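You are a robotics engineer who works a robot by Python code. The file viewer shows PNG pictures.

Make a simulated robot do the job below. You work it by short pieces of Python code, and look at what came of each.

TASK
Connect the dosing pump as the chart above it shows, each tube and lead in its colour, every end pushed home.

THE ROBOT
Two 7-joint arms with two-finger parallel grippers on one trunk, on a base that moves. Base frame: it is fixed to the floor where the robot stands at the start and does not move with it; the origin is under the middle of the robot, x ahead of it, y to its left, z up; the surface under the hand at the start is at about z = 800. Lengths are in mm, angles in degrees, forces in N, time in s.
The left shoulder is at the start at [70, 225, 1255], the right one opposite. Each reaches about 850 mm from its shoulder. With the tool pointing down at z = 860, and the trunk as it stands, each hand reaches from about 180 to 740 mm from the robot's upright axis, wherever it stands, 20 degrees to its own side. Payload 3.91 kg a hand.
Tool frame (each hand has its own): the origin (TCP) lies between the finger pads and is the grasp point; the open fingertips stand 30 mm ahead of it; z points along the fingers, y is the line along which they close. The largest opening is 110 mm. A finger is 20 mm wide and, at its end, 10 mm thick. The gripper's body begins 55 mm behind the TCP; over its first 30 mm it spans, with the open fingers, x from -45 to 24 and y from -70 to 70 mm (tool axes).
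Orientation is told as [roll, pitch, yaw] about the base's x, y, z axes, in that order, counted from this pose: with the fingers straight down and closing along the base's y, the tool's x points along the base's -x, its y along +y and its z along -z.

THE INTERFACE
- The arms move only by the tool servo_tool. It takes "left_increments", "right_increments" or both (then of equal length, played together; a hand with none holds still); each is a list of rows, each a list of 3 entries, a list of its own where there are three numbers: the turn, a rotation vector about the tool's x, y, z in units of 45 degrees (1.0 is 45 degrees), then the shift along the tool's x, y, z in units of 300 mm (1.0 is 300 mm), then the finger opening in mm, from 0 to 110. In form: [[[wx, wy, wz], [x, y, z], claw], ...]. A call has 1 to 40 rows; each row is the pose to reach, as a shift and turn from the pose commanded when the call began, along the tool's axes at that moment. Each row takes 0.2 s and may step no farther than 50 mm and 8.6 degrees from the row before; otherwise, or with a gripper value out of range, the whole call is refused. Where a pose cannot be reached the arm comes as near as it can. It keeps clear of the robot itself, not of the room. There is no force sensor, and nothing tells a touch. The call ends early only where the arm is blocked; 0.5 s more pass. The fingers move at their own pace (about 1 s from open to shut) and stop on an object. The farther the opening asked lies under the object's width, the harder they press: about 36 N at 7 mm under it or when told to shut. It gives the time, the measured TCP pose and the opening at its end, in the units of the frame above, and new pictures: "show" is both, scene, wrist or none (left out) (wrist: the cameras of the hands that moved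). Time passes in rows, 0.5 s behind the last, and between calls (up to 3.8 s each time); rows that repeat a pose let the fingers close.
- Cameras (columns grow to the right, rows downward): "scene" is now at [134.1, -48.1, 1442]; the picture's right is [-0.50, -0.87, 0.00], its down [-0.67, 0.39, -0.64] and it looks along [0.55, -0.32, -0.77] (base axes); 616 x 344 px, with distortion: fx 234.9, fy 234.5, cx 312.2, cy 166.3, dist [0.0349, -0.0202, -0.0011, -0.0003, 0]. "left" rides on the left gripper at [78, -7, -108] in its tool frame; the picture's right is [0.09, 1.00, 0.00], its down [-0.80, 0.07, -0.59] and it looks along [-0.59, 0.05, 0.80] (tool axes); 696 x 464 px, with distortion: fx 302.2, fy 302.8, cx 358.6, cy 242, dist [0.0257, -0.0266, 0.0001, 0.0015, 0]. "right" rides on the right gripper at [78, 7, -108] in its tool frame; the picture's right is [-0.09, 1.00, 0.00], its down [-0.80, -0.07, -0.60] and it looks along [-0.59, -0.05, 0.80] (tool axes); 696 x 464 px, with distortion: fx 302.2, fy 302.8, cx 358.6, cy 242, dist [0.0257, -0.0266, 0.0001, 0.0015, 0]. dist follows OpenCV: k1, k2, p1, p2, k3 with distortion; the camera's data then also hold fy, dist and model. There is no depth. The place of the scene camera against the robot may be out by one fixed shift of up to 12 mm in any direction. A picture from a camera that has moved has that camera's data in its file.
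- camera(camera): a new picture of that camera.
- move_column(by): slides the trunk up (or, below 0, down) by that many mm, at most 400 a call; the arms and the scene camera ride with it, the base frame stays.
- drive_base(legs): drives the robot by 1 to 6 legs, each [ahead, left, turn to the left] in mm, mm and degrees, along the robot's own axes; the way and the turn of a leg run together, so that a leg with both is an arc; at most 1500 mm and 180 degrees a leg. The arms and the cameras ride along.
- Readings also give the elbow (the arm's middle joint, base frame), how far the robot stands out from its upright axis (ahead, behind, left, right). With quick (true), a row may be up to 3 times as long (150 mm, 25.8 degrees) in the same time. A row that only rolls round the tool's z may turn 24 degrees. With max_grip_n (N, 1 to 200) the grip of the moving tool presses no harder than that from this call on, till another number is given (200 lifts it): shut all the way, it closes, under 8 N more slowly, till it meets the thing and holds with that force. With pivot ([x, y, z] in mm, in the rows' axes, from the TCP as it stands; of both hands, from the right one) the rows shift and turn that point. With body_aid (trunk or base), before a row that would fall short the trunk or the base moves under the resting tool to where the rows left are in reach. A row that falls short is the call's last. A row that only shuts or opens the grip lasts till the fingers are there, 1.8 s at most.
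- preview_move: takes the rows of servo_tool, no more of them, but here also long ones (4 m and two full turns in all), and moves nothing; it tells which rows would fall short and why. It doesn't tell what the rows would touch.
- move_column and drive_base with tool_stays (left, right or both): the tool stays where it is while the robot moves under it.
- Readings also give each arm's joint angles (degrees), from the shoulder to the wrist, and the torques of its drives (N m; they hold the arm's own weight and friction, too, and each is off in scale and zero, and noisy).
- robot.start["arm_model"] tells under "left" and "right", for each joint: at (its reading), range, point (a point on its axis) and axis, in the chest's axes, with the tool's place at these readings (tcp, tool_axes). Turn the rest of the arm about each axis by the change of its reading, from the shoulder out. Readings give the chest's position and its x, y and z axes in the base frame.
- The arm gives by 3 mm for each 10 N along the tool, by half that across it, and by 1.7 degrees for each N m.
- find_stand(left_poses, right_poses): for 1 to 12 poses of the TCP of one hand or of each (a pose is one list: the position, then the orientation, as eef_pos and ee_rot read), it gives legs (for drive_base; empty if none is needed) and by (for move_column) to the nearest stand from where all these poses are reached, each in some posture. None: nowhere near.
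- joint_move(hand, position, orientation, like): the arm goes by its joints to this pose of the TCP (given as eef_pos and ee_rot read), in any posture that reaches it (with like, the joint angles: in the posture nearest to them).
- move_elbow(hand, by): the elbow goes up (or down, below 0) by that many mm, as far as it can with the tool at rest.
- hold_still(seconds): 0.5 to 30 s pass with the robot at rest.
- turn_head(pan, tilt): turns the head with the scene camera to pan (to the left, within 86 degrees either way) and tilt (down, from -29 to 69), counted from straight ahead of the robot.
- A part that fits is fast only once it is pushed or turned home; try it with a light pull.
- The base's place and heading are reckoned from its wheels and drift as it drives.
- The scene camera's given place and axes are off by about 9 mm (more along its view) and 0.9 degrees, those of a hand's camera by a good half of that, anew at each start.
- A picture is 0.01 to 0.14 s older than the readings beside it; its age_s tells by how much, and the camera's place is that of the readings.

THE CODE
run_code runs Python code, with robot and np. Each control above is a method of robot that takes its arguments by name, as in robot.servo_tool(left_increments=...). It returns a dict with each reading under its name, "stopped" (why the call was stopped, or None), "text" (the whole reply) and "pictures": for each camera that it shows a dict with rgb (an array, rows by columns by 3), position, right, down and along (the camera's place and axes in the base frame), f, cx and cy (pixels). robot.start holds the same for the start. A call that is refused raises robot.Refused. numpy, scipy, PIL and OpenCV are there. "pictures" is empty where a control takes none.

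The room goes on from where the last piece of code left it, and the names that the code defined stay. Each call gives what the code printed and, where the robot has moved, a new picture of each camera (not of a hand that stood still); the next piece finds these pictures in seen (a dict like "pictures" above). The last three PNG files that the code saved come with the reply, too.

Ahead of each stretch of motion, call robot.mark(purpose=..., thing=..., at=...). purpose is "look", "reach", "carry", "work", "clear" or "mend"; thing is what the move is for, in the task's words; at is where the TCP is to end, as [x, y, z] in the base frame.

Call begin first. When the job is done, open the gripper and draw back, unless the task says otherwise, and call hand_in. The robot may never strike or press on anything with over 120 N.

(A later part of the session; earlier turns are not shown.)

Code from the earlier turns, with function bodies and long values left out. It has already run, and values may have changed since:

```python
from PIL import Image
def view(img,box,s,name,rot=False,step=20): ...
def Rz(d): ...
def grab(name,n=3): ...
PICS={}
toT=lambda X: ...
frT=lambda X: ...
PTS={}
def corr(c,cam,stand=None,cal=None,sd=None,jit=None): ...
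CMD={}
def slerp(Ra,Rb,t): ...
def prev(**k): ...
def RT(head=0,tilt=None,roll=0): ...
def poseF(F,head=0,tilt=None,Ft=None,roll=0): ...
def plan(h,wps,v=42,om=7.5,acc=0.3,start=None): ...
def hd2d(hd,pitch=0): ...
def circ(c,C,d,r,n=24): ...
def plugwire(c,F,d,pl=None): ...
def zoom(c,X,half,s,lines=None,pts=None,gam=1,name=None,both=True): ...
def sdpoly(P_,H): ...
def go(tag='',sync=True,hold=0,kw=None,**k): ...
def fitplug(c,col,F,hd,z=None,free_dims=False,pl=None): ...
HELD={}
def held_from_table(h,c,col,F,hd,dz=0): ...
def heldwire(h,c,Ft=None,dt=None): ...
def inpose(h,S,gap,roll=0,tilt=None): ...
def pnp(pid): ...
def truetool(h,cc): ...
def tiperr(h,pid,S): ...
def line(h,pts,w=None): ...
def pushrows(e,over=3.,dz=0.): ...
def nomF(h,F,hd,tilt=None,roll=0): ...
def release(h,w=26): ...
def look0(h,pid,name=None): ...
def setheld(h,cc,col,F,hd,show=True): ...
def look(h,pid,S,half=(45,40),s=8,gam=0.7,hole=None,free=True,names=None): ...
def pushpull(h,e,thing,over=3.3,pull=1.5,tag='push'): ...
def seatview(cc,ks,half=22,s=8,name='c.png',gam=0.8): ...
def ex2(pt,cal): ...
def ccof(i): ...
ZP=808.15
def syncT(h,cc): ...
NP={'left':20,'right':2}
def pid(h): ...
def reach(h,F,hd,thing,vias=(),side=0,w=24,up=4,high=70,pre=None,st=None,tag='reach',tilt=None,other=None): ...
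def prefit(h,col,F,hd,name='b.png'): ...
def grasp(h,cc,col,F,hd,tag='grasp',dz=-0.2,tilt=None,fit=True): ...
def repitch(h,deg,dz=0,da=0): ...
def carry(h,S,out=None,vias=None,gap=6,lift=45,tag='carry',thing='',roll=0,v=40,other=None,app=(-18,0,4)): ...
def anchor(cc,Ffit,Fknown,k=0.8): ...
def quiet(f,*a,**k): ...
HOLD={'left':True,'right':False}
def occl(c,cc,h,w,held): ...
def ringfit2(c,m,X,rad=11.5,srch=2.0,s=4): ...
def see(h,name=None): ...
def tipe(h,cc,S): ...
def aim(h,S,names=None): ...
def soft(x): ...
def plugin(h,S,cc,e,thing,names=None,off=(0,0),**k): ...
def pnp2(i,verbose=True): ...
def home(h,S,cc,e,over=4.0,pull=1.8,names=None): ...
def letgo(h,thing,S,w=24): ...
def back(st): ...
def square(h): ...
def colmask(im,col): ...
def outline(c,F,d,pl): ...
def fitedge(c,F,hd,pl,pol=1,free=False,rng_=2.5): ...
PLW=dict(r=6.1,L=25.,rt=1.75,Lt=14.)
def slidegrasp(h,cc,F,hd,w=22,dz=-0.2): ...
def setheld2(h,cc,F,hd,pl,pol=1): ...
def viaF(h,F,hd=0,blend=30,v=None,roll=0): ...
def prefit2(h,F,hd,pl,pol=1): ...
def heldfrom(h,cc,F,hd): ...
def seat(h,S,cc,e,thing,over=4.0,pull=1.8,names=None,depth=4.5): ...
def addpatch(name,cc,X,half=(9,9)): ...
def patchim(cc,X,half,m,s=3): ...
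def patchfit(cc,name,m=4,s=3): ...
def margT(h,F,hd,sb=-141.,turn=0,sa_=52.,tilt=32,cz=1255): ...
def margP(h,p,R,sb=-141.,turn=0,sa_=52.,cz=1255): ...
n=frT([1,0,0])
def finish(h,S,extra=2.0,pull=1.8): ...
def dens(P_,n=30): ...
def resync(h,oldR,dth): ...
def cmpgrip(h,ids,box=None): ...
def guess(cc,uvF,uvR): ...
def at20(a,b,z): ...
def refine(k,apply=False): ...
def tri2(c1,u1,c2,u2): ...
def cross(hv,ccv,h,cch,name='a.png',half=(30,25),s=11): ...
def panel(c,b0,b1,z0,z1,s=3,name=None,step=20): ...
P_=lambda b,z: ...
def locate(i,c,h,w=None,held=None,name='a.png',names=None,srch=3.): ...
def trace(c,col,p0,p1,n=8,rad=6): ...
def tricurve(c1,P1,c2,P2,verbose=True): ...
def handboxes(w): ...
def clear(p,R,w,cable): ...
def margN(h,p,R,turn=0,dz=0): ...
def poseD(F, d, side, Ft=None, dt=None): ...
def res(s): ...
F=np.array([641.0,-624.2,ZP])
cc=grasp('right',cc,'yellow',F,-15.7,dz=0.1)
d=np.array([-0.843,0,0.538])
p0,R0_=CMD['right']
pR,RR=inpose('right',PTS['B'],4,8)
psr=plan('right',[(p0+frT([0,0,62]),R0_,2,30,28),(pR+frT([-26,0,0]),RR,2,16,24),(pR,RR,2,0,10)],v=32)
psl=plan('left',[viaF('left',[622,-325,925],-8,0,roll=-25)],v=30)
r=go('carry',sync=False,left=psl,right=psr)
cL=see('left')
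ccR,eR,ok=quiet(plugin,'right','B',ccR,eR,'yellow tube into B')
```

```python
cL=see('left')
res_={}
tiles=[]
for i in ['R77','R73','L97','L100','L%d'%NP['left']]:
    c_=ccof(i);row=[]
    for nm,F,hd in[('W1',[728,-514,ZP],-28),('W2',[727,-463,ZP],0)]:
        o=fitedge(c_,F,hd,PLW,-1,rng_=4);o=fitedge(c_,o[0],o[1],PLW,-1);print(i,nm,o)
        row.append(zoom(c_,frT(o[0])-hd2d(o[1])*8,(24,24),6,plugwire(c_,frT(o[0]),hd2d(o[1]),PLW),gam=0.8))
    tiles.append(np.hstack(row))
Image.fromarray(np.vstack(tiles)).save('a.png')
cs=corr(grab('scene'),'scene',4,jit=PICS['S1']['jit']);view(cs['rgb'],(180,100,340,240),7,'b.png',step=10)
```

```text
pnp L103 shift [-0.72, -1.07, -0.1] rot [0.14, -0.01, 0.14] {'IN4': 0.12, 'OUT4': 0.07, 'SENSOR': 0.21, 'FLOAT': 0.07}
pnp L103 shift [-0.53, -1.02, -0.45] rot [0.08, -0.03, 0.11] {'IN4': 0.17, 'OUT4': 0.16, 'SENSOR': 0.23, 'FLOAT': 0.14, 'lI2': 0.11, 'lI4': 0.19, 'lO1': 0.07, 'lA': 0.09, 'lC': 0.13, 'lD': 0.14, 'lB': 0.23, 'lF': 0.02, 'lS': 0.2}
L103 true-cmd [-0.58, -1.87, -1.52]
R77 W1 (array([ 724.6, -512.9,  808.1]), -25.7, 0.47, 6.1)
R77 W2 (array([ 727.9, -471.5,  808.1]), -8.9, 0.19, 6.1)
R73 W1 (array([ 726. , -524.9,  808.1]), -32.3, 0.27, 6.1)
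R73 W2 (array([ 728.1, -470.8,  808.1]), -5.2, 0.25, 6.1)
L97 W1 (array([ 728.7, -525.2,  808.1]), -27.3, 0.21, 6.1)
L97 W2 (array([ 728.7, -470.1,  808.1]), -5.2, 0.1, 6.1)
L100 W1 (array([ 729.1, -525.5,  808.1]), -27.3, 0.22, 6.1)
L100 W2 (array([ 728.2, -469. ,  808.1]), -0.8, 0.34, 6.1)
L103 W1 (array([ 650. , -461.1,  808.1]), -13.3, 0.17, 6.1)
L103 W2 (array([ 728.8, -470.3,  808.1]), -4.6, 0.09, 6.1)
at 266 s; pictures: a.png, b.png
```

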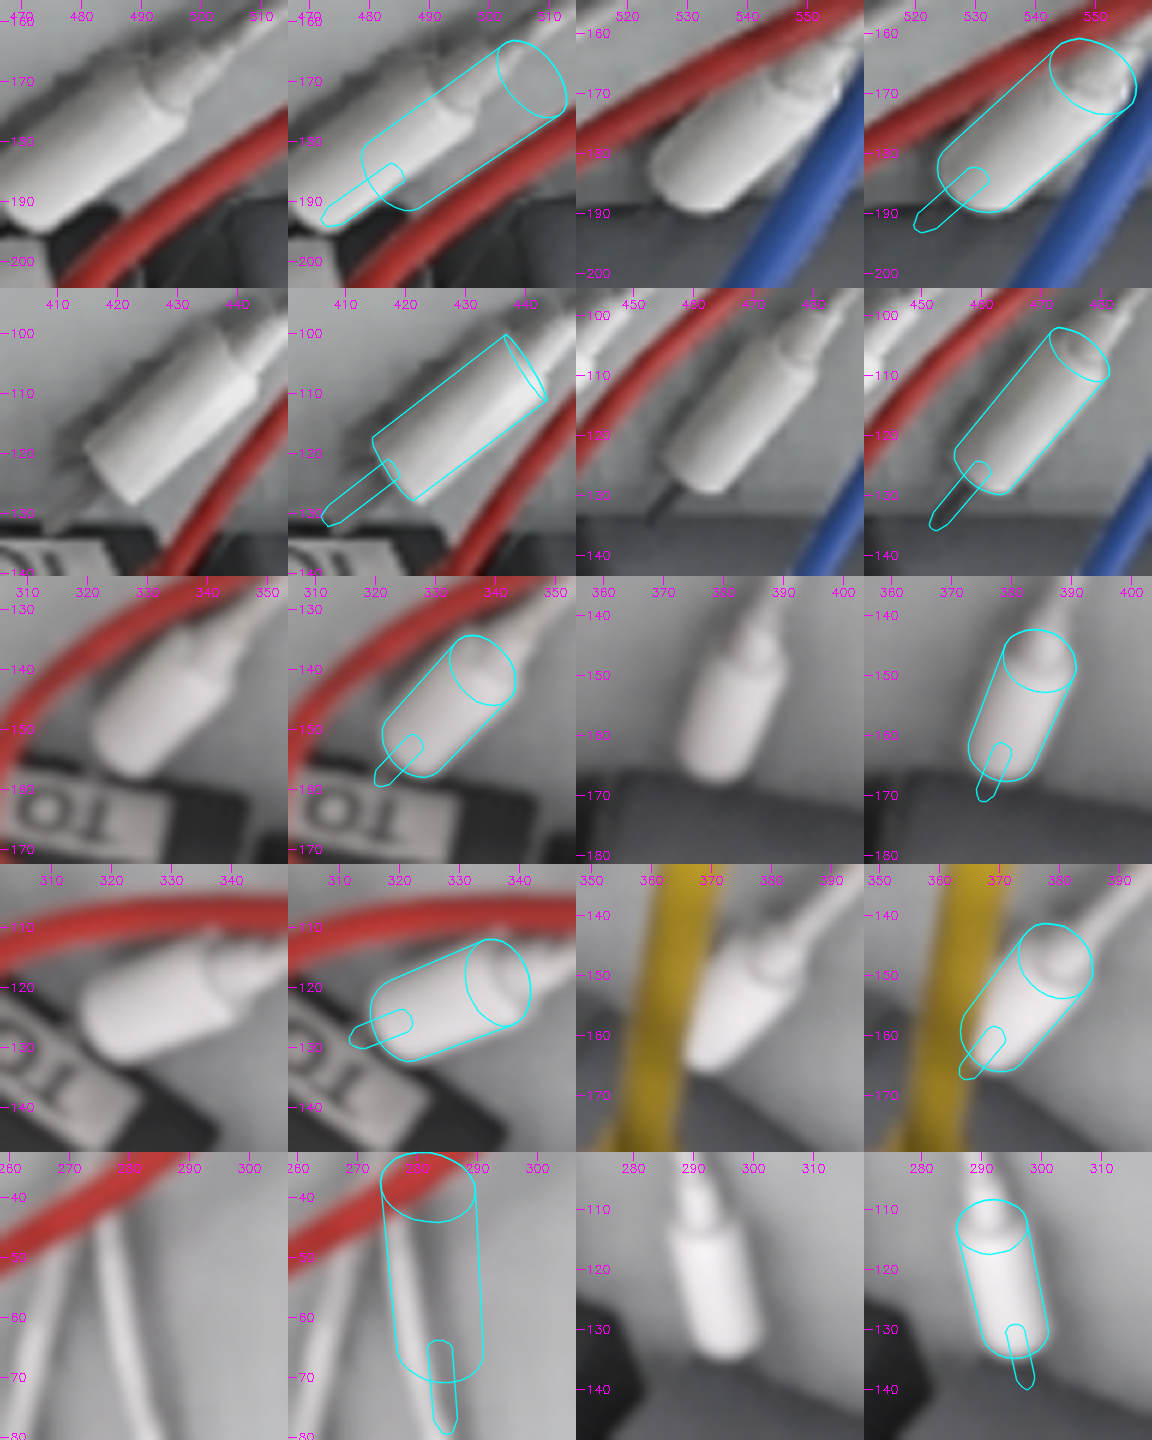

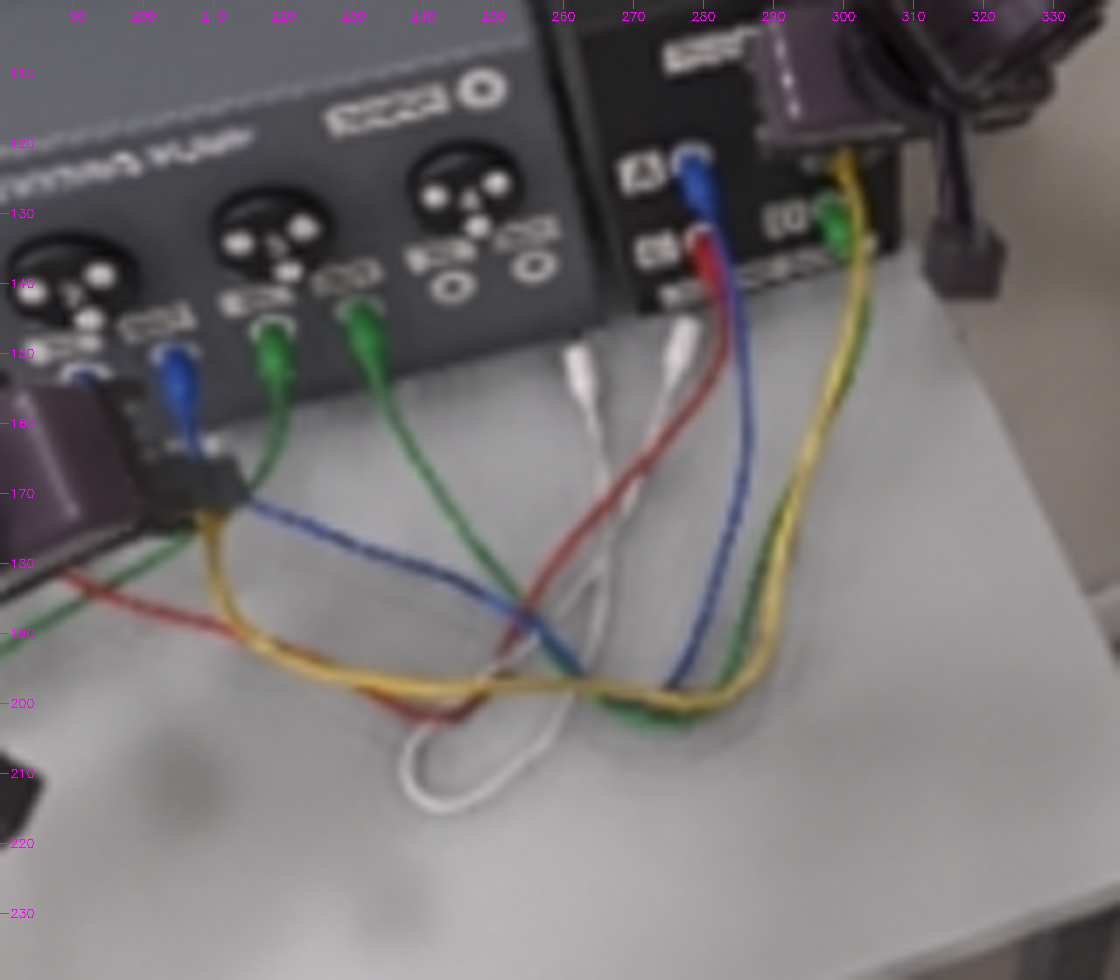

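```python
c103=cL;c80=ccof('R80')
print('red');red=tricurve(c103,[(218,118),(215,95),(228,72),(260,52),(290,33),(305,15)],ccof('R77'),[(468,220),(480,203),(510,180),(560,153),(620,120),(690,87)])
red=np.array([(709,-540,849),(703,-538,849),(690,-535,847.5),(677,-531,846),(666,-522,843),(656,-512,840),(630,-474,832),(611,-438,819),(585,-412,812)],float)
blu=np.array([(709,-540,901),(700,-539,899),(675,-537,893),(649,-535,884),(622,-529,871),(597,-519,858),(580,-507,844)],float)
head4=np.array([(722,-442+25*np.cos(t),919+25*np.sin(t)) for t in np.linspace(0,2*np.pi,13)])
W1=np.array([728.8,-525.3,ZP]);hW1=-27.3;W2=np.array([728.6,-470.2,ZP]);hW2=-5
print('tipL tipR wideL wideR between body')
def test(F,hd,w,tilt=32,offs=((0,0,0),)):
    pg,Rg=poseF(F,hd,tilt)
    for off in offs: p=pg+frT(off);print(np.round(F[:2]),hd,tilt,off,'red',clear(p,Rg,w,red),'blue',clear(p,Rg,w,blu),'head',clear(p,Rg,w,head4)[-1])
test(W1,-20,18,45);test(W1,-27,18,45);test(W1,-12,18,37)
for back_ in(15,22,30): test(W1-toT(hd2d(hW1))*back_,-22,12)
print('after a drag');test([704,-506,ZP],-20,18);test([700,-500,ZP],-15,18);test([708,-498,ZP],-12,18)
print('W2');test(W2,-5,20);test(W2,0,20,35)
```

```text
red
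(218, 118) -> [ 707. -538.  846.] miss 0.2 [470. 218.]
(215, 95) -> [ 679. -529.  842.] miss 0.2 [493. 193.]
(228, 72) -> [ 651. -502.  835.] miss 0.1 [550. 158.]
(260, 52) -> [ 629. -466.  825.] miss 0.2 [629. 116.]
(290, 33) -> [ 613. -438.  816.] miss 3.8 [690.  87.]
(305, 15) -> [ 605. -431.  804.] miss 18.0 [690.  87.]
tipL tipR wideL wideR between body
[ 729. -525.] -20 45 (0, 0, 0) red [32, 15, 21, -8, 6, 14] blue [72, 64, 42, 10, 25, -17] head 9
[ 729. -525.] -27 45 (0, 0, 0) red [35, 16, 28, -3, 13, 15] blue [73, 64, 50, 17, 33, -15] head 2
[ 729. -525.] -12 37 (0, 0, 0) red [30, 15, 18, -10, 3, 22] blue [71, 65, 31, 6, 15, -16] head 6
[ 715. -518.] -22 32 (0, 0, 0) red [33, 17, 23, -4, 12, 29] blue [72, 64, 40, 12, 29, -7] head 2
[ 709. -515.] -22 32 (0, 0, 0) red [33, 17, 20, -5, 10, 30] blue [71, 62, 43, 14, 31, -4] head 8
[ 702. -512.] -22 32 (0, 0, 0) red [30, 16, 17, -7, 7, 32] blue [71, 61, 45, 16, 34, -1] head 13
after a drag
[ 704 -506] -20 32 (0, 0, 0) red [34, 17, 22, -5, 8, 32] blue [76, 62, 53, 18, 35, -1] head 12
[ 700 -500] -15 32 (0, 0, 0) red [31, 18, 19, -6, 6, 33] blue [77, 62, 54, 18, 36, -1] head 21
[ 708 -498] -12 32 (0, 0, 0) red [37, 23, 24, -2, 12, 32] blue [80, 65, 55, 19, 37, -4] head 17
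W2
[ 729. -470.] -5 32 (0, 0, 0) red [65, 48, 51, 27, 38, 27] blue [104, 83, 80, 42, 60, -2] head 7
[ 729. -470.] 0 35 (0, 0, 0) red [62, 47, 44, 23, 33, 24] blue [102, 82, 74, 37, 54, -8] head 16
at 266 s; pictures: none, as the robot has not moved
```

```python
preR,stR=letgo('right','yellow tube','B',w=22)
Fv=W1-toT(hd2d(hW1))*20;hv=-21;pg,Rg=poseF(Fv,hv);lat=hd2d(hv+90)
wr=[(stR[0]+frT([-20,-2,32]),stR[1],22,15,20),(pg+lat*18+frT([-8,0,125]),Rg,16,30),(pg+lat*15+[0,0,40],Rg,15,14,24),(pg+lat*3+[0,0,14],Rg,15,6,16),(pg+[0,0,4],Rg,15,0,12)]
psr=preR+plan('right',wr,start=stR)
yel=np.array([(709,-604,901),(680,-600,893),(640,-585,872),(590,-560,843),(555,-535,828)],float)
for p,R,w in psr: print(toT(p),'red',min(clear(p,R,w,red)),'blue',clear(p,R,w,blu),'yel',min(clear(p,R,w,yel)),'head',min(clear(p,R,w,head4)))
print(prev(right=psr)['text'])
```

```text
[ 713.3 -607.6  926.6] red 71 blue [52, 64, 47, 66, 62, 75] yel 6 head 101
[ 713.3 -607.6  926.6] red 65 blue [42, 73, 39, 76, 52, 75] yel 6 head 101
[ 708.7 -608.1  934. ] red 70 blue [42, 73, 43, 77, 52, 83] yel 6 head 107
[ 699.1 -608.7  949.3] red 83 blue [46, 75, 55, 84, 57, 100] yel 18 head 114
[ 691.5 -588.8  958.6] red 84 blue [38, 61, 53, 73, 48, 107] yel 25 head 99
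[ 688.4 -553.2  958.6] red 78 blue [27, 34, 47, 52, 32, 104] yel 40 head 68
[ 685.2 -515.5  958.4] red 77 blue [40, 29, 57, 48, 35, 106] yel 72 head 38
[ 684.5 -491.5  941.3] red 66 blue [50, 29, 62, 40, 39, 94] yel 87 head 16
[ 686.3 -490.5  917.9] red 45 blue [46, 21, 52, 24, 32, 72] yel 81 head 13
[ 688.1 -491.2  895.5] red 27 blue [49, 24, 49, 17, 34, 51] yel 75 head 17
[ 689.1 -493.1  874.3] red 19 blue [53, 33, 50, 18, 35, 32] yel 57 head 1
[ 687.4 -498.3  858.7] red 5 blue [58, 42, 47, 15, 33, 17] yel 42 head 5
[ 685.4 -503.6  845.6] red -2 blue [63, 52, 43, 12, 29, 5] yel 29 head 10
[ 684.5 -505.9  837.5] red -5 blue [69, 59, 42, 11, 28, -2] yel 22 head 9
every row is in reach
at 266 s; pictures: scene
```

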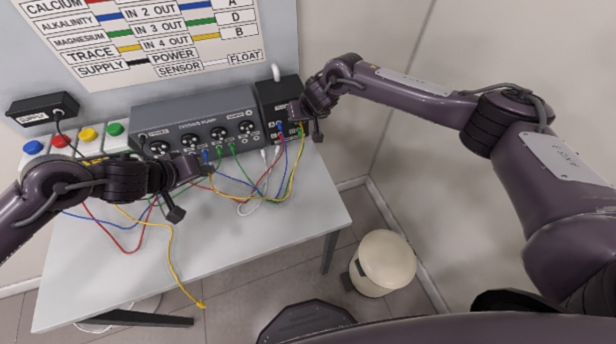

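```python
wr=[(stR[0]+frT([-20,-2,32]),stR[1],22,15,20),(pg+lat*16+frT([-14,0,125]),Rg,16,30),(pg+lat*14+frT([-7,0,40]),Rg,15,14,24),(pg+lat*3+frT([-2,0,14]),Rg,15,6,16),(pg+[0,0,4],Rg,15,0,12)]
psr=preR+plan('right',wr,start=stR)
robot.mark(purpose="reach",thing="white lead, right end",at=pg.tolist())
r=go('reach',sync=False,right=psr)
PL=PLW
cL=see('left');cc,F,hd=prefit2('right',W1,hW1,PLW,-1)
seatview(cL,['B','A'],half=16,s=9,name='c.png')
```

```text
reach rows 14
stopped None t 270.2 chest z 1251.3
right tcpT [ 683.8 -510.8  837.3] act-cmd [-0.7, -4.82, -0.23] rot [-0.05, 0.27, 0.01] read-cam [ 0.4 -0.2 -1.1] w 15.3 q [68, 4, -89, 56, -56, -45, 142]
  | right joints allow a turn about the tool's z of: [150.0, -360.0]
pnp L104 shift [0.0, -0.11, 0.2] rot [0.09, -0.08, 0.01] {'IN4': 0.04, 'OUT4': 0.07, 'SENSOR': 0.05}
pnp L104 shift [0.23, -0.46, -0.44] rot [-0.0, -0.12, 0.05] {'IN4': 0.14, 'OUT4': 0.16, 'SENSOR': 0.16, 'lI2': 0.12, 'lI4': 0.16, 'lO1': 0.14, 'lS': 0.18}
L104 true-cmd [-1.3, -1.09, -1.53]
pnp R85 shift [0.62, 0.03, -0.14] rot [-0.01, -0.02, -0.04] {'IN4': 0.05, 'OUT4': 0.14}
R85 true-cmd [-0.88, -0.2, -0.32]
plug (array([ 729.1, -526.3,  808.1]), -25.4, 0.6, 6.1)
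at 270 s; pictures: scene, right, b.png, c.png
```

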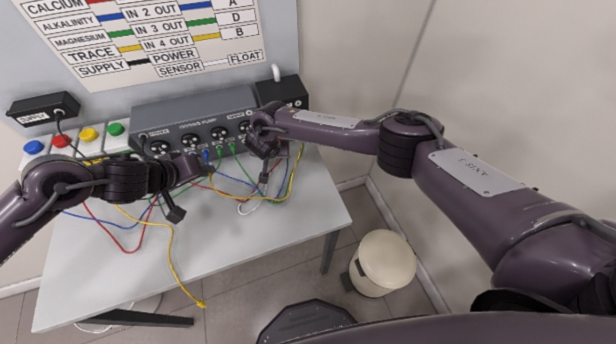

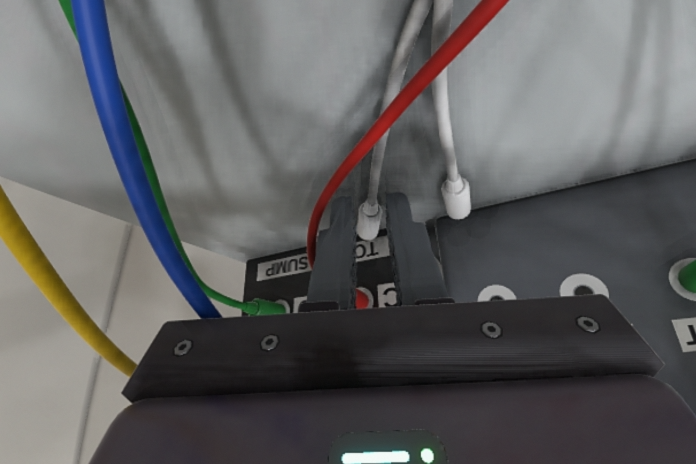

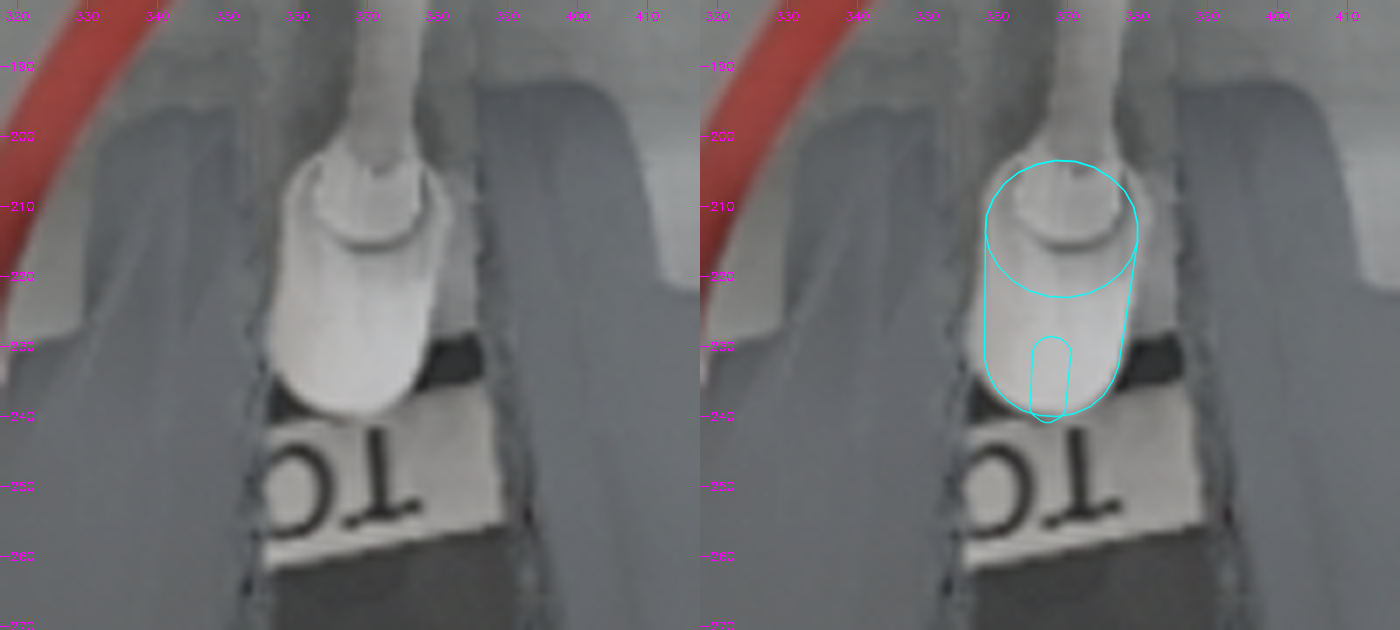

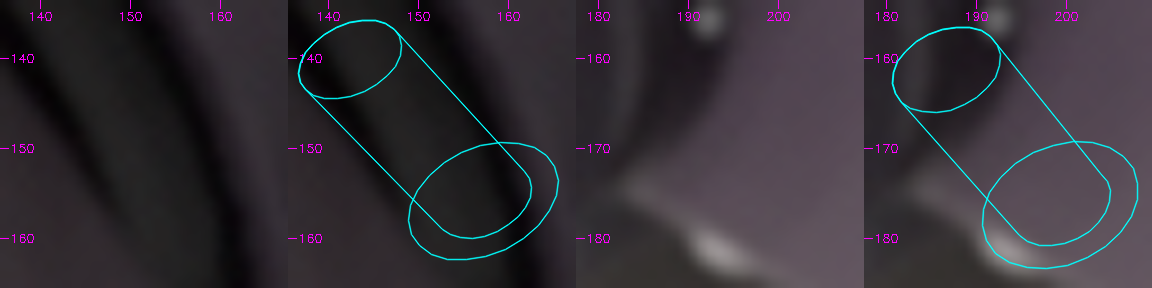

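```python
syncT('right',cc);p1=pg+[0,0,-0.2];R2_=RT(-17);p2=p1+frT([-22,20,0.3])
robot.mark(purpose="work",thing="draw the white plug out from under C",at=p2.tolist())
ps=[(pg+[0,0,1.5],Rg,15),(p1,Rg,15),(p1,Rg,0)]+[(p1+(p2-p1)*t,slerp(Rg,R2_,t),0) for t in(0.08,.25,.5,.75,.92,1)]+[(p2,R2_,0),(p2,R2_,19)]
r=go('drag',sync=False,right=ps)
cc,F,hd=prefit2('right',W1+[-21,17,0],-21,PLW,-1)
```

```text
drag rows 11
stopped None t 273.7 chest z 1250.7
right tcpT [ 662.3 -492.7  831.3] act-cmd [-0.22, -6.74, -2.32] rot [-0.32, 0.36, 0.1] read-cam [0.6 2.4 0.6] w 18.9 q [68, 5, -92, 61, -57, -46, 144]
  | right joints allow a turn about the tool's z of: [150.0, -360.0]
R86 true-cmd [-0.97, -0.7, -0.85]
plug (array([ 713.5, -506.8,  808.1]), -14.0, 0.44, 6.1)
at 274 s; pictures: scene, right, b.png
```

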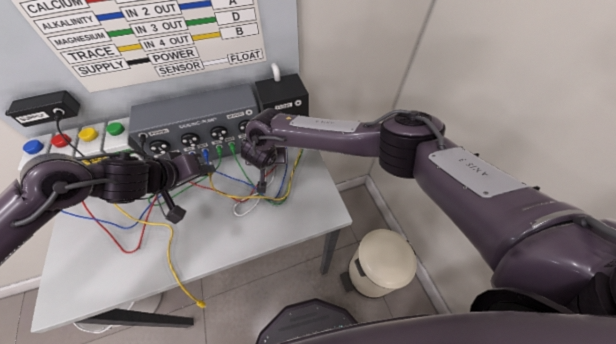

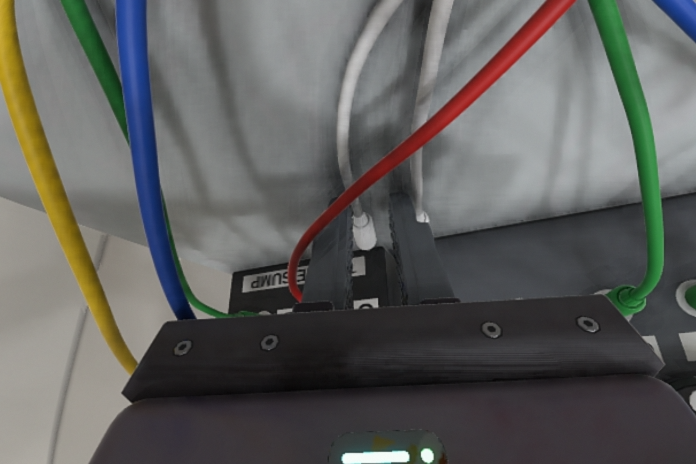

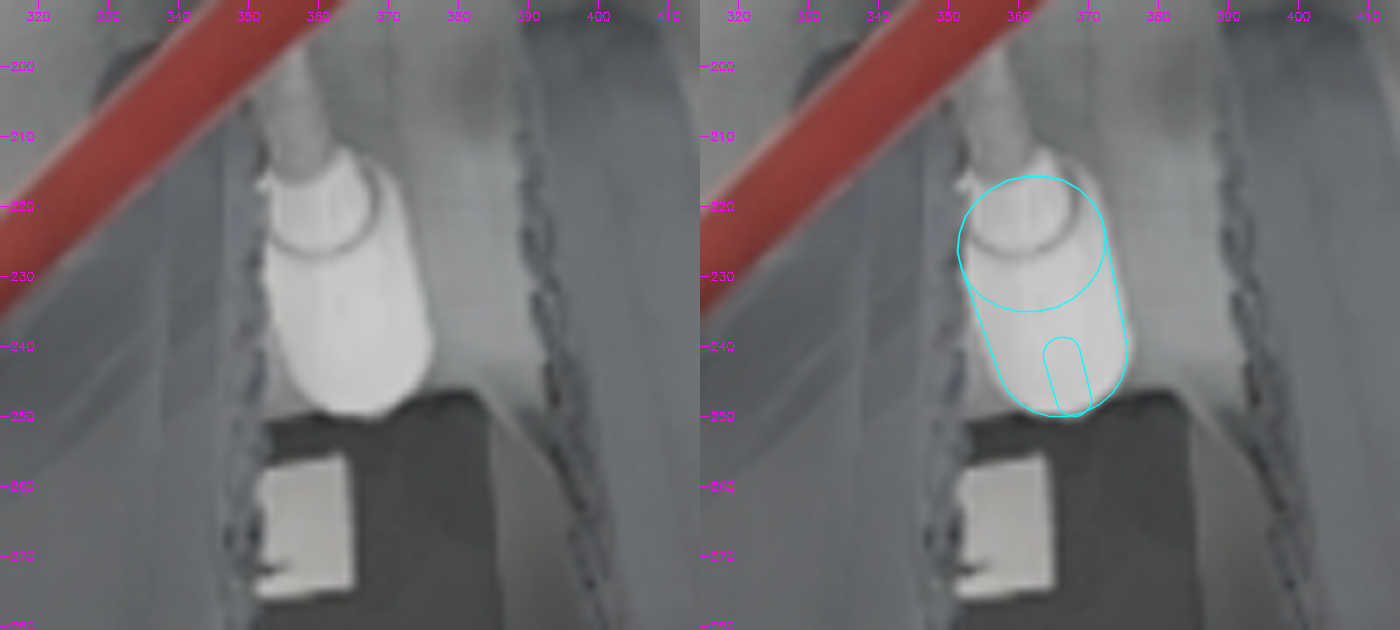

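```python
F=np.array([711.8,-506.8,ZP]);hd=-13.5
test(F,hd,22)
robot.mark(purpose="reach",thing="white lead, right plug",at=poseF(F,hd)[0].tolist())
cc=slidegrasp('right',cc,F,hd,w=23,dz=0.2)
cmpgrip('right',['R52','R79'])
```

```text
[ 712. -507.] -13.5 32 (0, 0, 0) red [38, 18, 24, -6, 8, 30] blue [78, 63, 50, 10, 28, -6] head 13
grasp rows 9
stopped None t 276.2 chest z 1250.8
right tcpT [ 686.7 -504.8  834.6] act-cmd [2.49, -4.64, 0.86] rot [-0.19, 0.39, 0.02] read-cam [ 1.3  1.6 -1.7] w 11.6 q [69, 6, -92, 58, -53, -41, 137]
  | right joints allow a turn about the tool's z of: [150.0, -350.0]
pnp R87 shift [0.45, 0.82, 0.62] rot [-0.0, -0.03, -0.02] {'IN4': 0.11, 'OUT4': 0.08}
R87 true-cmd [2.17, 0.81, 1.55]
at 276 s; pictures: scene, right, a.png
```

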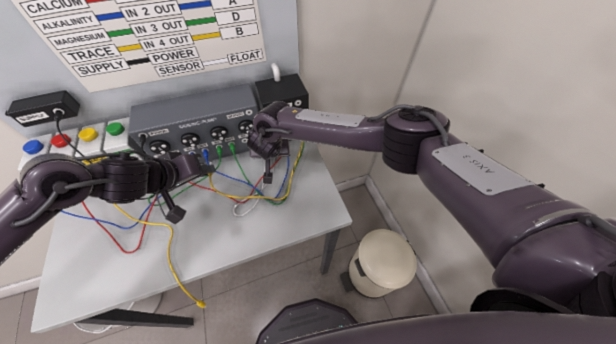

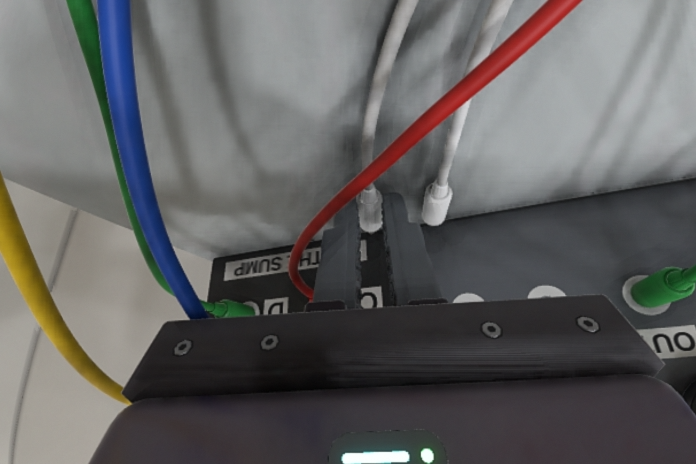

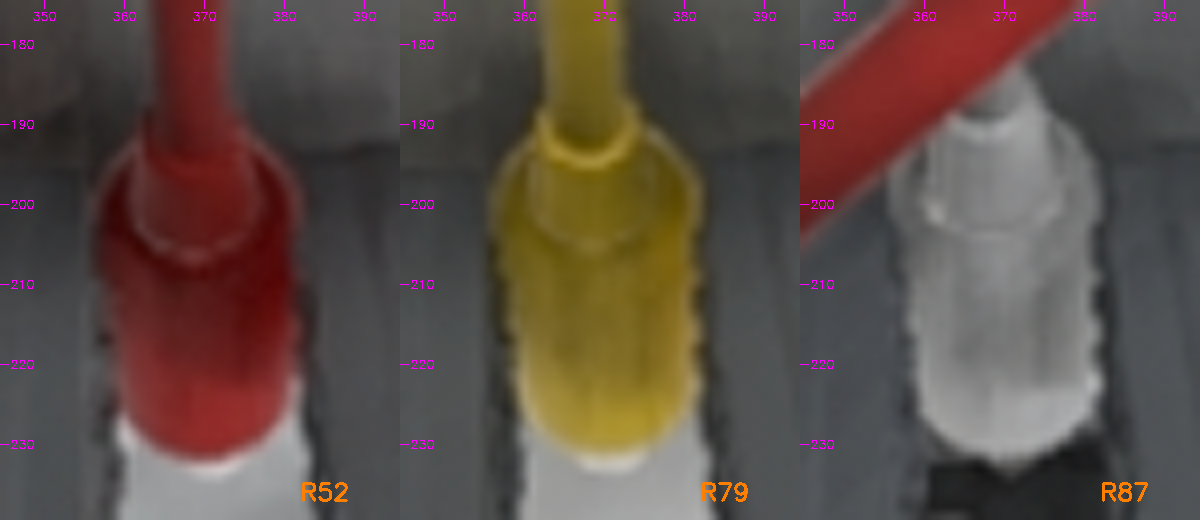

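```python
d=np.array([-0.86,0,0.51]);HELD['right']=(np.array([-10.6,0,36.2]),d/np.linalg.norm(d));HOLD['right']=True
syncT('right',cc);p0,R0_=CMD['right']
pR,RR=inpose('right',PTS['FLOAT'],5,5)
psr=plan('right',[(p0+frT([-10,8,45]),R0_,2,15,20),(p0+frT([-22,4,130]),RT(-8,32,0),2,30,26),(pR+frT([-26,8,0]),RR,2,16,22),(pR,RR,2,0,10)],v=28)
robot.mark(purpose="carry",thing="white lead to FLOAT",at=pR.tolist())
r=go('carry',sync=False,right=psr)
cL=see('left');ccR,eR=aim('right','FLOAT');cross('left',cL,'right',ccR,name='c.png',half=(26,22),s=13)
```

```text
carry rows 14
stopped None t 279.4 chest z 1252.3
right tcpT [ 694.8 -613.4  984.9] act-cmd [-0.81, -3.87, -1.94] rot [-0.27, 0.31, -0.38] read-cam [1.2 0.7 0.4] w 11.6 q [78, 32, -78, 80, -65, -26, 124]
  | right joints allow a turn about the tool's z of: [210.0, -330.0]
pnp L105 shift [-0.08, -0.04, 0.2] rot [0.09, -0.07, 0.01] {'IN4': 0.03, 'OUT4': 0.07, 'SENSOR': 0.05}
pnp L105 shift [0.28, -0.67, -0.35] rot [0.0, -0.09, 0.09] {'IN4': 0.14, 'OUT4': 0.16, 'SENSOR': 0.23, 'lI2': 0.12, 'lI4': 0.15, 'lO1': 0.15, 'lA': 0.19, 'lC': 0.05, 'lB': 0.11, 'lF': 0.07, 'lS': 0.21}
L105 true-cmd [-1.2, -1.62, -1.31]
pnp R88 shift [0.85, 0.61, 1.84] rot [0.04, 0.08, 0.0] {'IN4': 0.08, 'OUT4': 0.03, 'SENSOR': 0.08, 'FLOAT': 0.43}
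pnp R88 shift [1.17, 0.79, 1.79] rot [0.03, 0.1, 0.03] {'IN4': 0.06, 'OUT4': 0.09, 'SENSOR': 0.2, 'FLOAT': 0.15, 'lO3': 0.14, 'lI4': 0.07, 'lO4': 0.15, 'lA': 0.13, 'lD': 0.29}
socket-tip FLOAT [5.78, -1.27, 0.67] socket-F [19.78, -1.37, 0.57] yaw -0.4 pitch -0.4 n 9
at 279 s; pictures: scene, right, a.png, b.png, c.png
```

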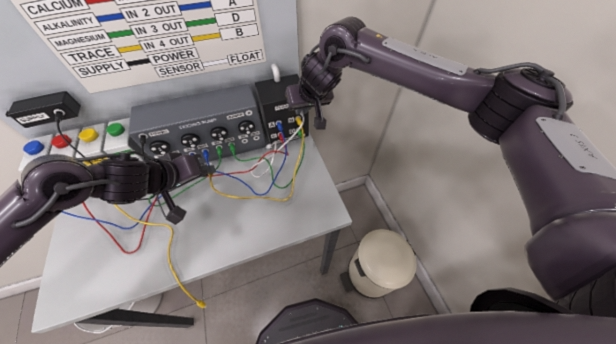

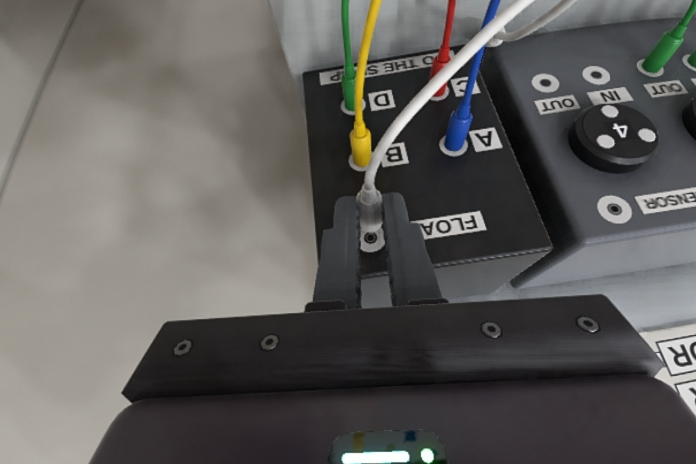

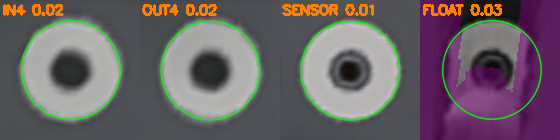

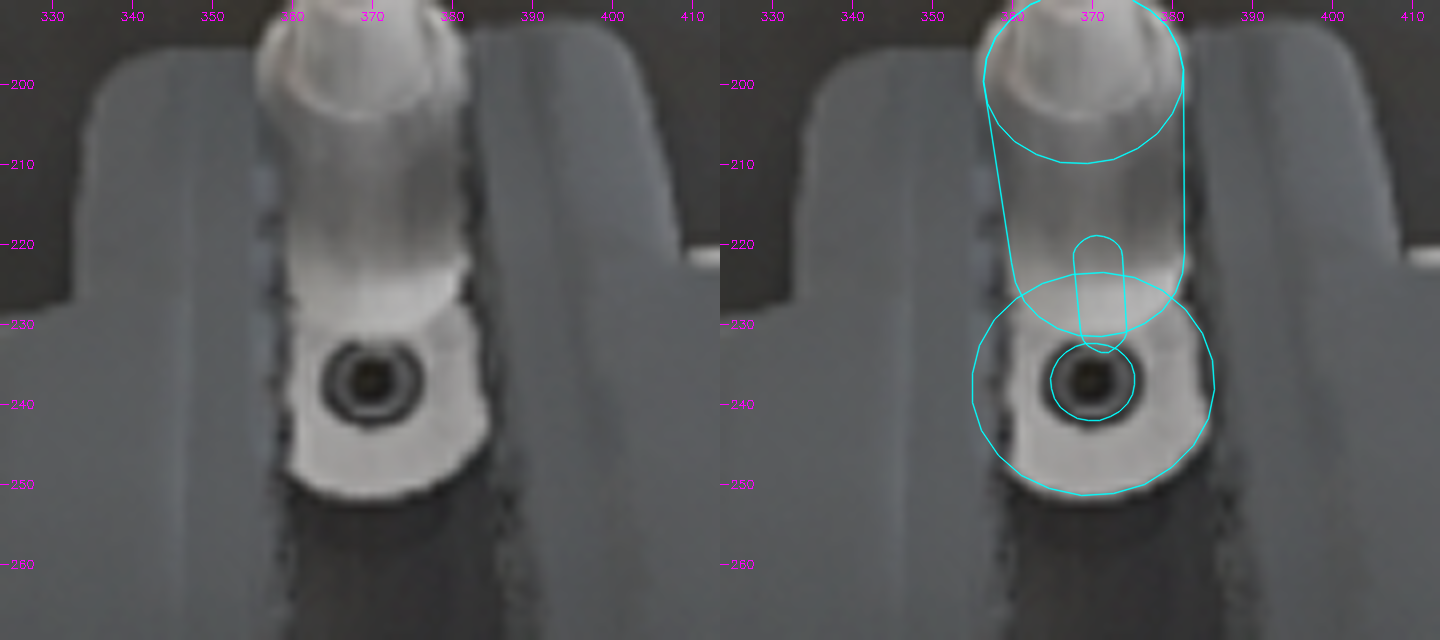

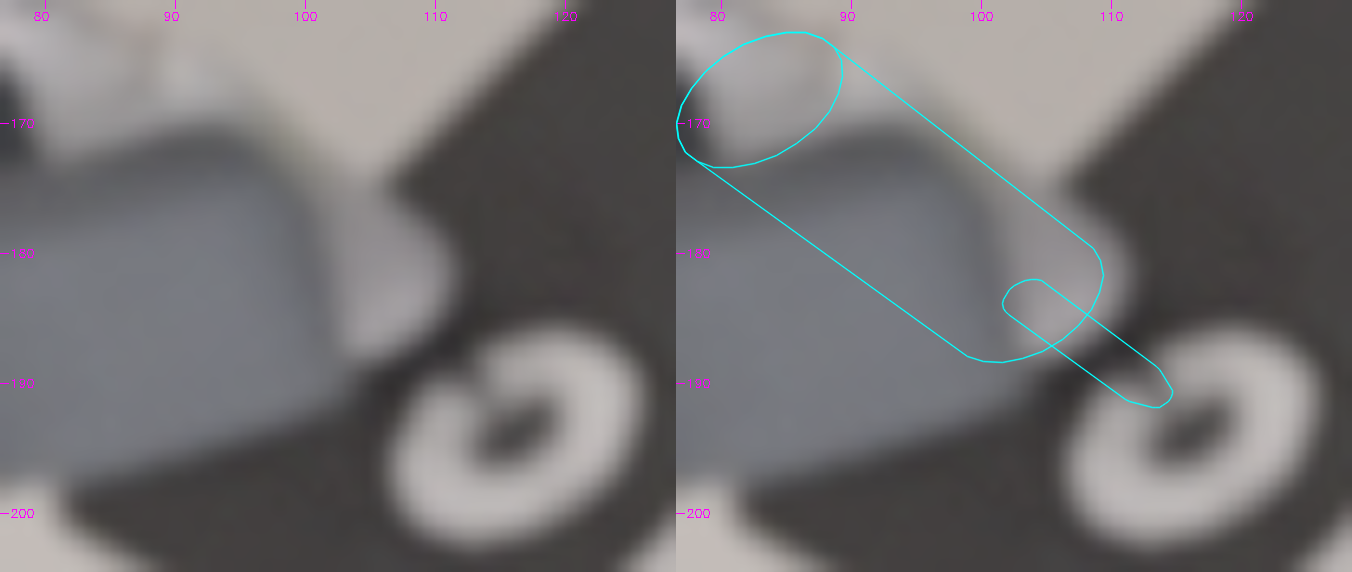

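```python
Ft,dt=HELD['right'];HELD['right']=(Ft+dt*0.9+np.array([0.15,0,0.25]),dt);PLW=dict(PLW,Lt=13.2);PL=PLW
eR=tipe('right',ccR,'FLOAT')
robot.mark(purpose="work",thing="white lead into FLOAT",at=(CMD['right'][0]+frT([eR[0]+13,eR[1],eR[2]])).tolist())
syncT('right',ccR);a=eR[0]-1.0;b,z=soft(eR[1]),soft(eR[2])
go('mouth',sync=False,right=line('right',[[a*.5,b*.8,z*.8],[a,b,z]]))
cL=see('left');ccR,eR=aim('right','FLOAT');cross('left',cL,'right',ccR,name='c.png',half=(26,22),s=13)
```

```text
socket-tip FLOAT [5.68, -1.29, 0.96] socket-F [18.88, -1.39, 0.87] yaw -0.4 pitch -0.4 n 9
mouth rows 2
stopped None t 280.1 chest z 1252.3
right tcpT [ 698.9 -614.5  985.2] act-cmd [-0.87, -5.83, -1.83] rot [-0.23, 0.32, -0.45] read-cam [ 1.8  0.3 -1. ] w 11.6 q [78, 31, -78, 79, -65, -26, 123]
  | right joints allow a turn about the tool's z of: [210.0, -330.0]
pnp L106 shift [0.0, -0.1, 0.2] rot [0.09, -0.08, 0.01] {'IN4': 0.04, 'OUT4': 0.07, 'SENSOR': 0.05}
pnp L106 shift [0.27, -0.64, -0.37] rot [-0.01, -0.1, 0.08] {'IN4': 0.16, 'OUT4': 0.16, 'SENSOR': 0.19, 'lI2': 0.09, 'lI4': 0.17, 'lO1': 0.13, 'lA': 0.14, 'lC': 0.05, 'lB': 0.09, 'lF': 0.05, 'lS': 0.19}
L106 true-cmd [-1.12, -1.46, -1.53]
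pnp R89 shift [1.48, 0.8, 1.41] rot [0.03, 0.06, -0.04] {'IN4': 0.05, 'OUT4': 0.01, 'SENSOR': 0.08, 'FLOAT': 0.47}
pnp R89 shift [1.87, 0.94, 1.35] rot [0.01, 0.08, 0.01] {'IN4': 0.04, 'OUT4': 0.08, 'SENSOR': 0.2, 'FLOAT': 0.24, 'lO3': 0.15, 'lI4': 0.09, 'lO4': 0.14, 'lA': 0.11, 'lD': 0.35}
socket-tip FLOAT [0.94, -0.2, 1.08] socket-F [14.14, -0.31, 0.99] yaw -0.5 pitch -0.4 n 9
at 280 s; pictures: scene, right, a.png, b.png, c.png
```

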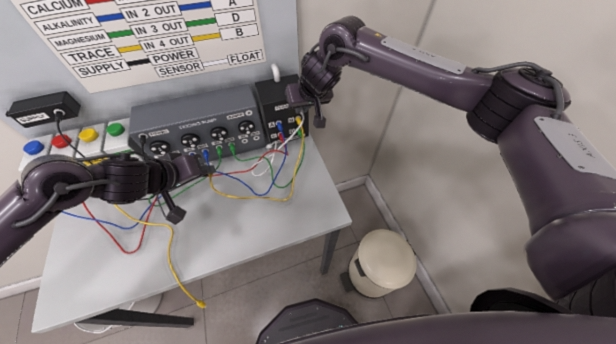

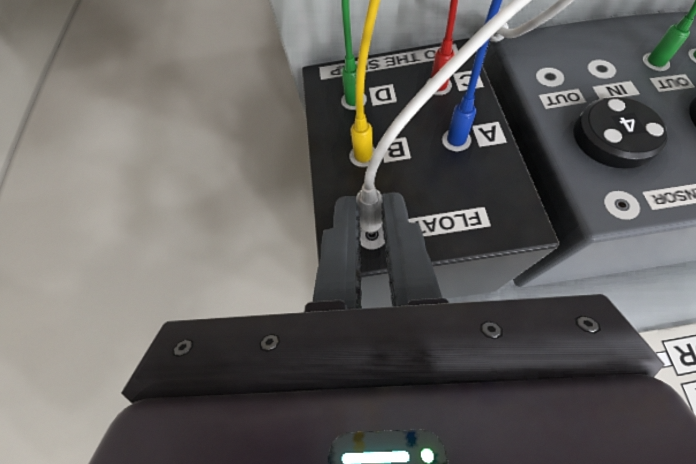

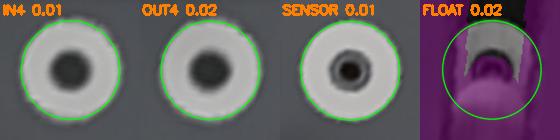

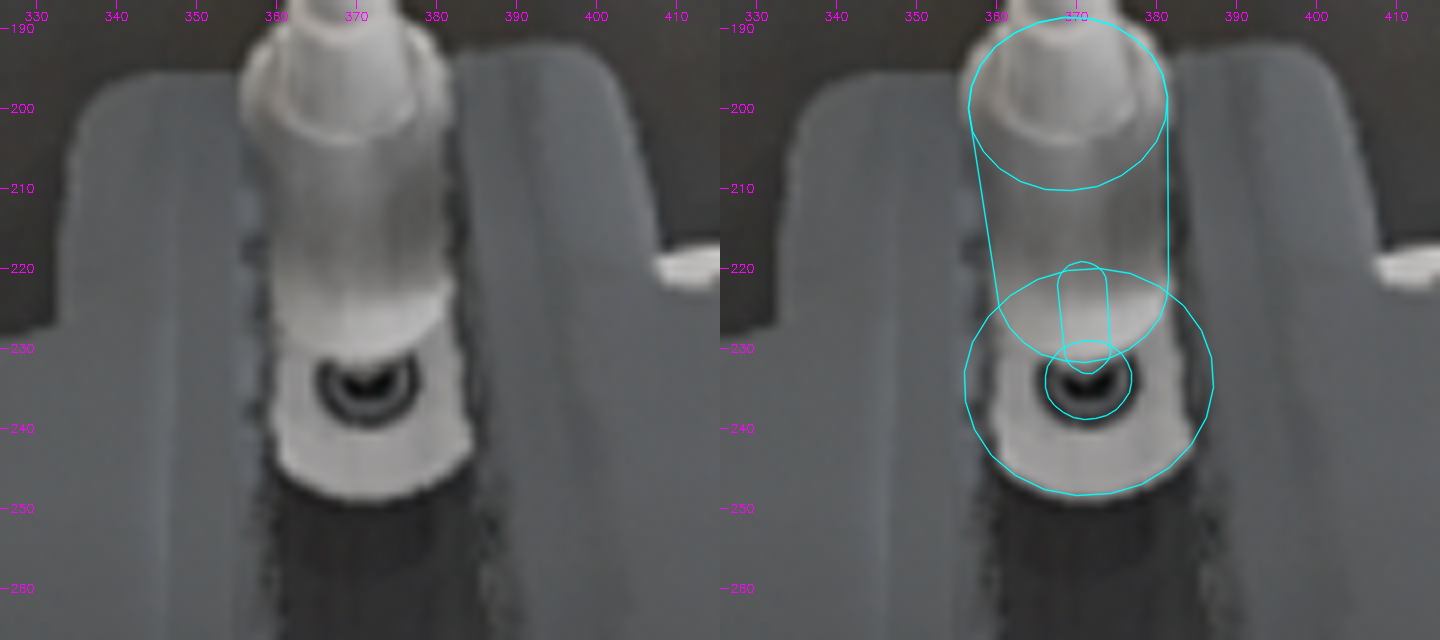

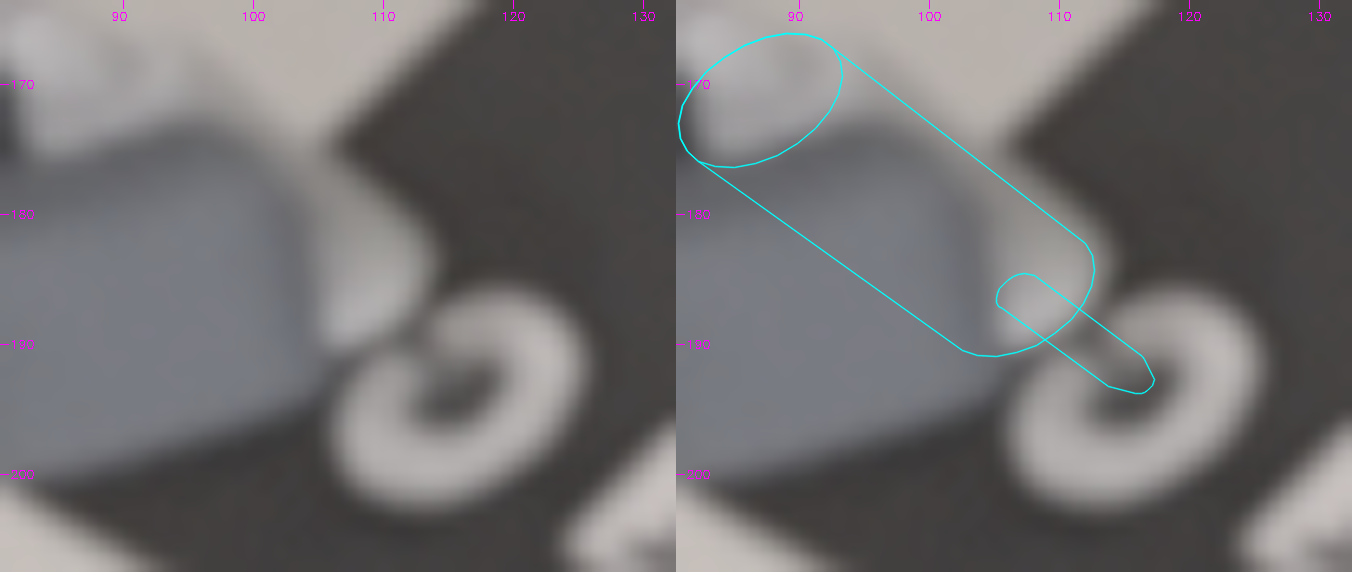

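```python
syncT('right',ccR)
go('mouth',sync=False,right=line('right',[[0.3,-0.1,0.8]]))
ccR,eR=quiet(aim,'right','FLOAT');Image.open('b.png').save('c.png')
if np.hypot(eR[1],eR[2])<0.8:
    ccR,eR,ok=quiet(seat,'right','FLOAT',ccR,np.array([eR[0],soft(eR[1])*.5,soft(eR[2])*.5]),'white lead into FLOAT');print(ok)
    cL=see('left');zoom(cL,PTS['FLOAT']-n*10,(26,22),13,plugwire(cL,PTS['FLOAT'],n)[:2]+[circ(cL,PTS['FLOAT'],n,9.5)],gam=0.7,name='a.png')
```

```text
mouth rows 1
stopped None t 280.6 chest z 1252.3
right tcpT [ 700.9 -615.4  986.5] act-cmd [0.78, -6.44, -0.68] rot [-0.22, 0.23, -0.37] read-cam [ 0.7  1.1 -0. ] w 11.6 q [78, 31, -78, 78, -65, -26, 123]
  | right joints allow a turn about the tool's z of: [210.0, -330.0]
socket-tip FLOAT [-0.0, 0.14, 0.03] socket-F [13.19, 0.04, -0.04] yaw -0.5 pitch -0.3 n 9
socket-tip FLOAT [-2.47, -0.29, 0.03] socket-F [10.73, -0.37, -0.08] yaw -0.3 pitch -0.5 n 9
ENTERED gap 10.73 give 1.97
NOT IN, stopping
False
pnp L107 shift [-0.02, -0.1, 0.17] rot [0.09, -0.08, 0.01] {'IN4': 0.03, 'OUT4': 0.06, 'SENSOR': 0.05}
pnp L107 shift [0.26, -0.69, -0.4] rot [-0.0, -0.1, 0.09] {'IN4': 0.16, 'OUT4': 0.14, 'SENSOR': 0.21, 'lI2': 0.1, 'lI4': 0.17, 'lO1': 0.13, 'lA': 0.19, 'lC': 0.05, 'lB': 0.15, 'lF': 0.06, 'lS': 0.21}
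L107 true-cmd [-1.56, -1.29, -1.32]
at 281 s; pictures: scene, right, c.png, b.png, a.png
```

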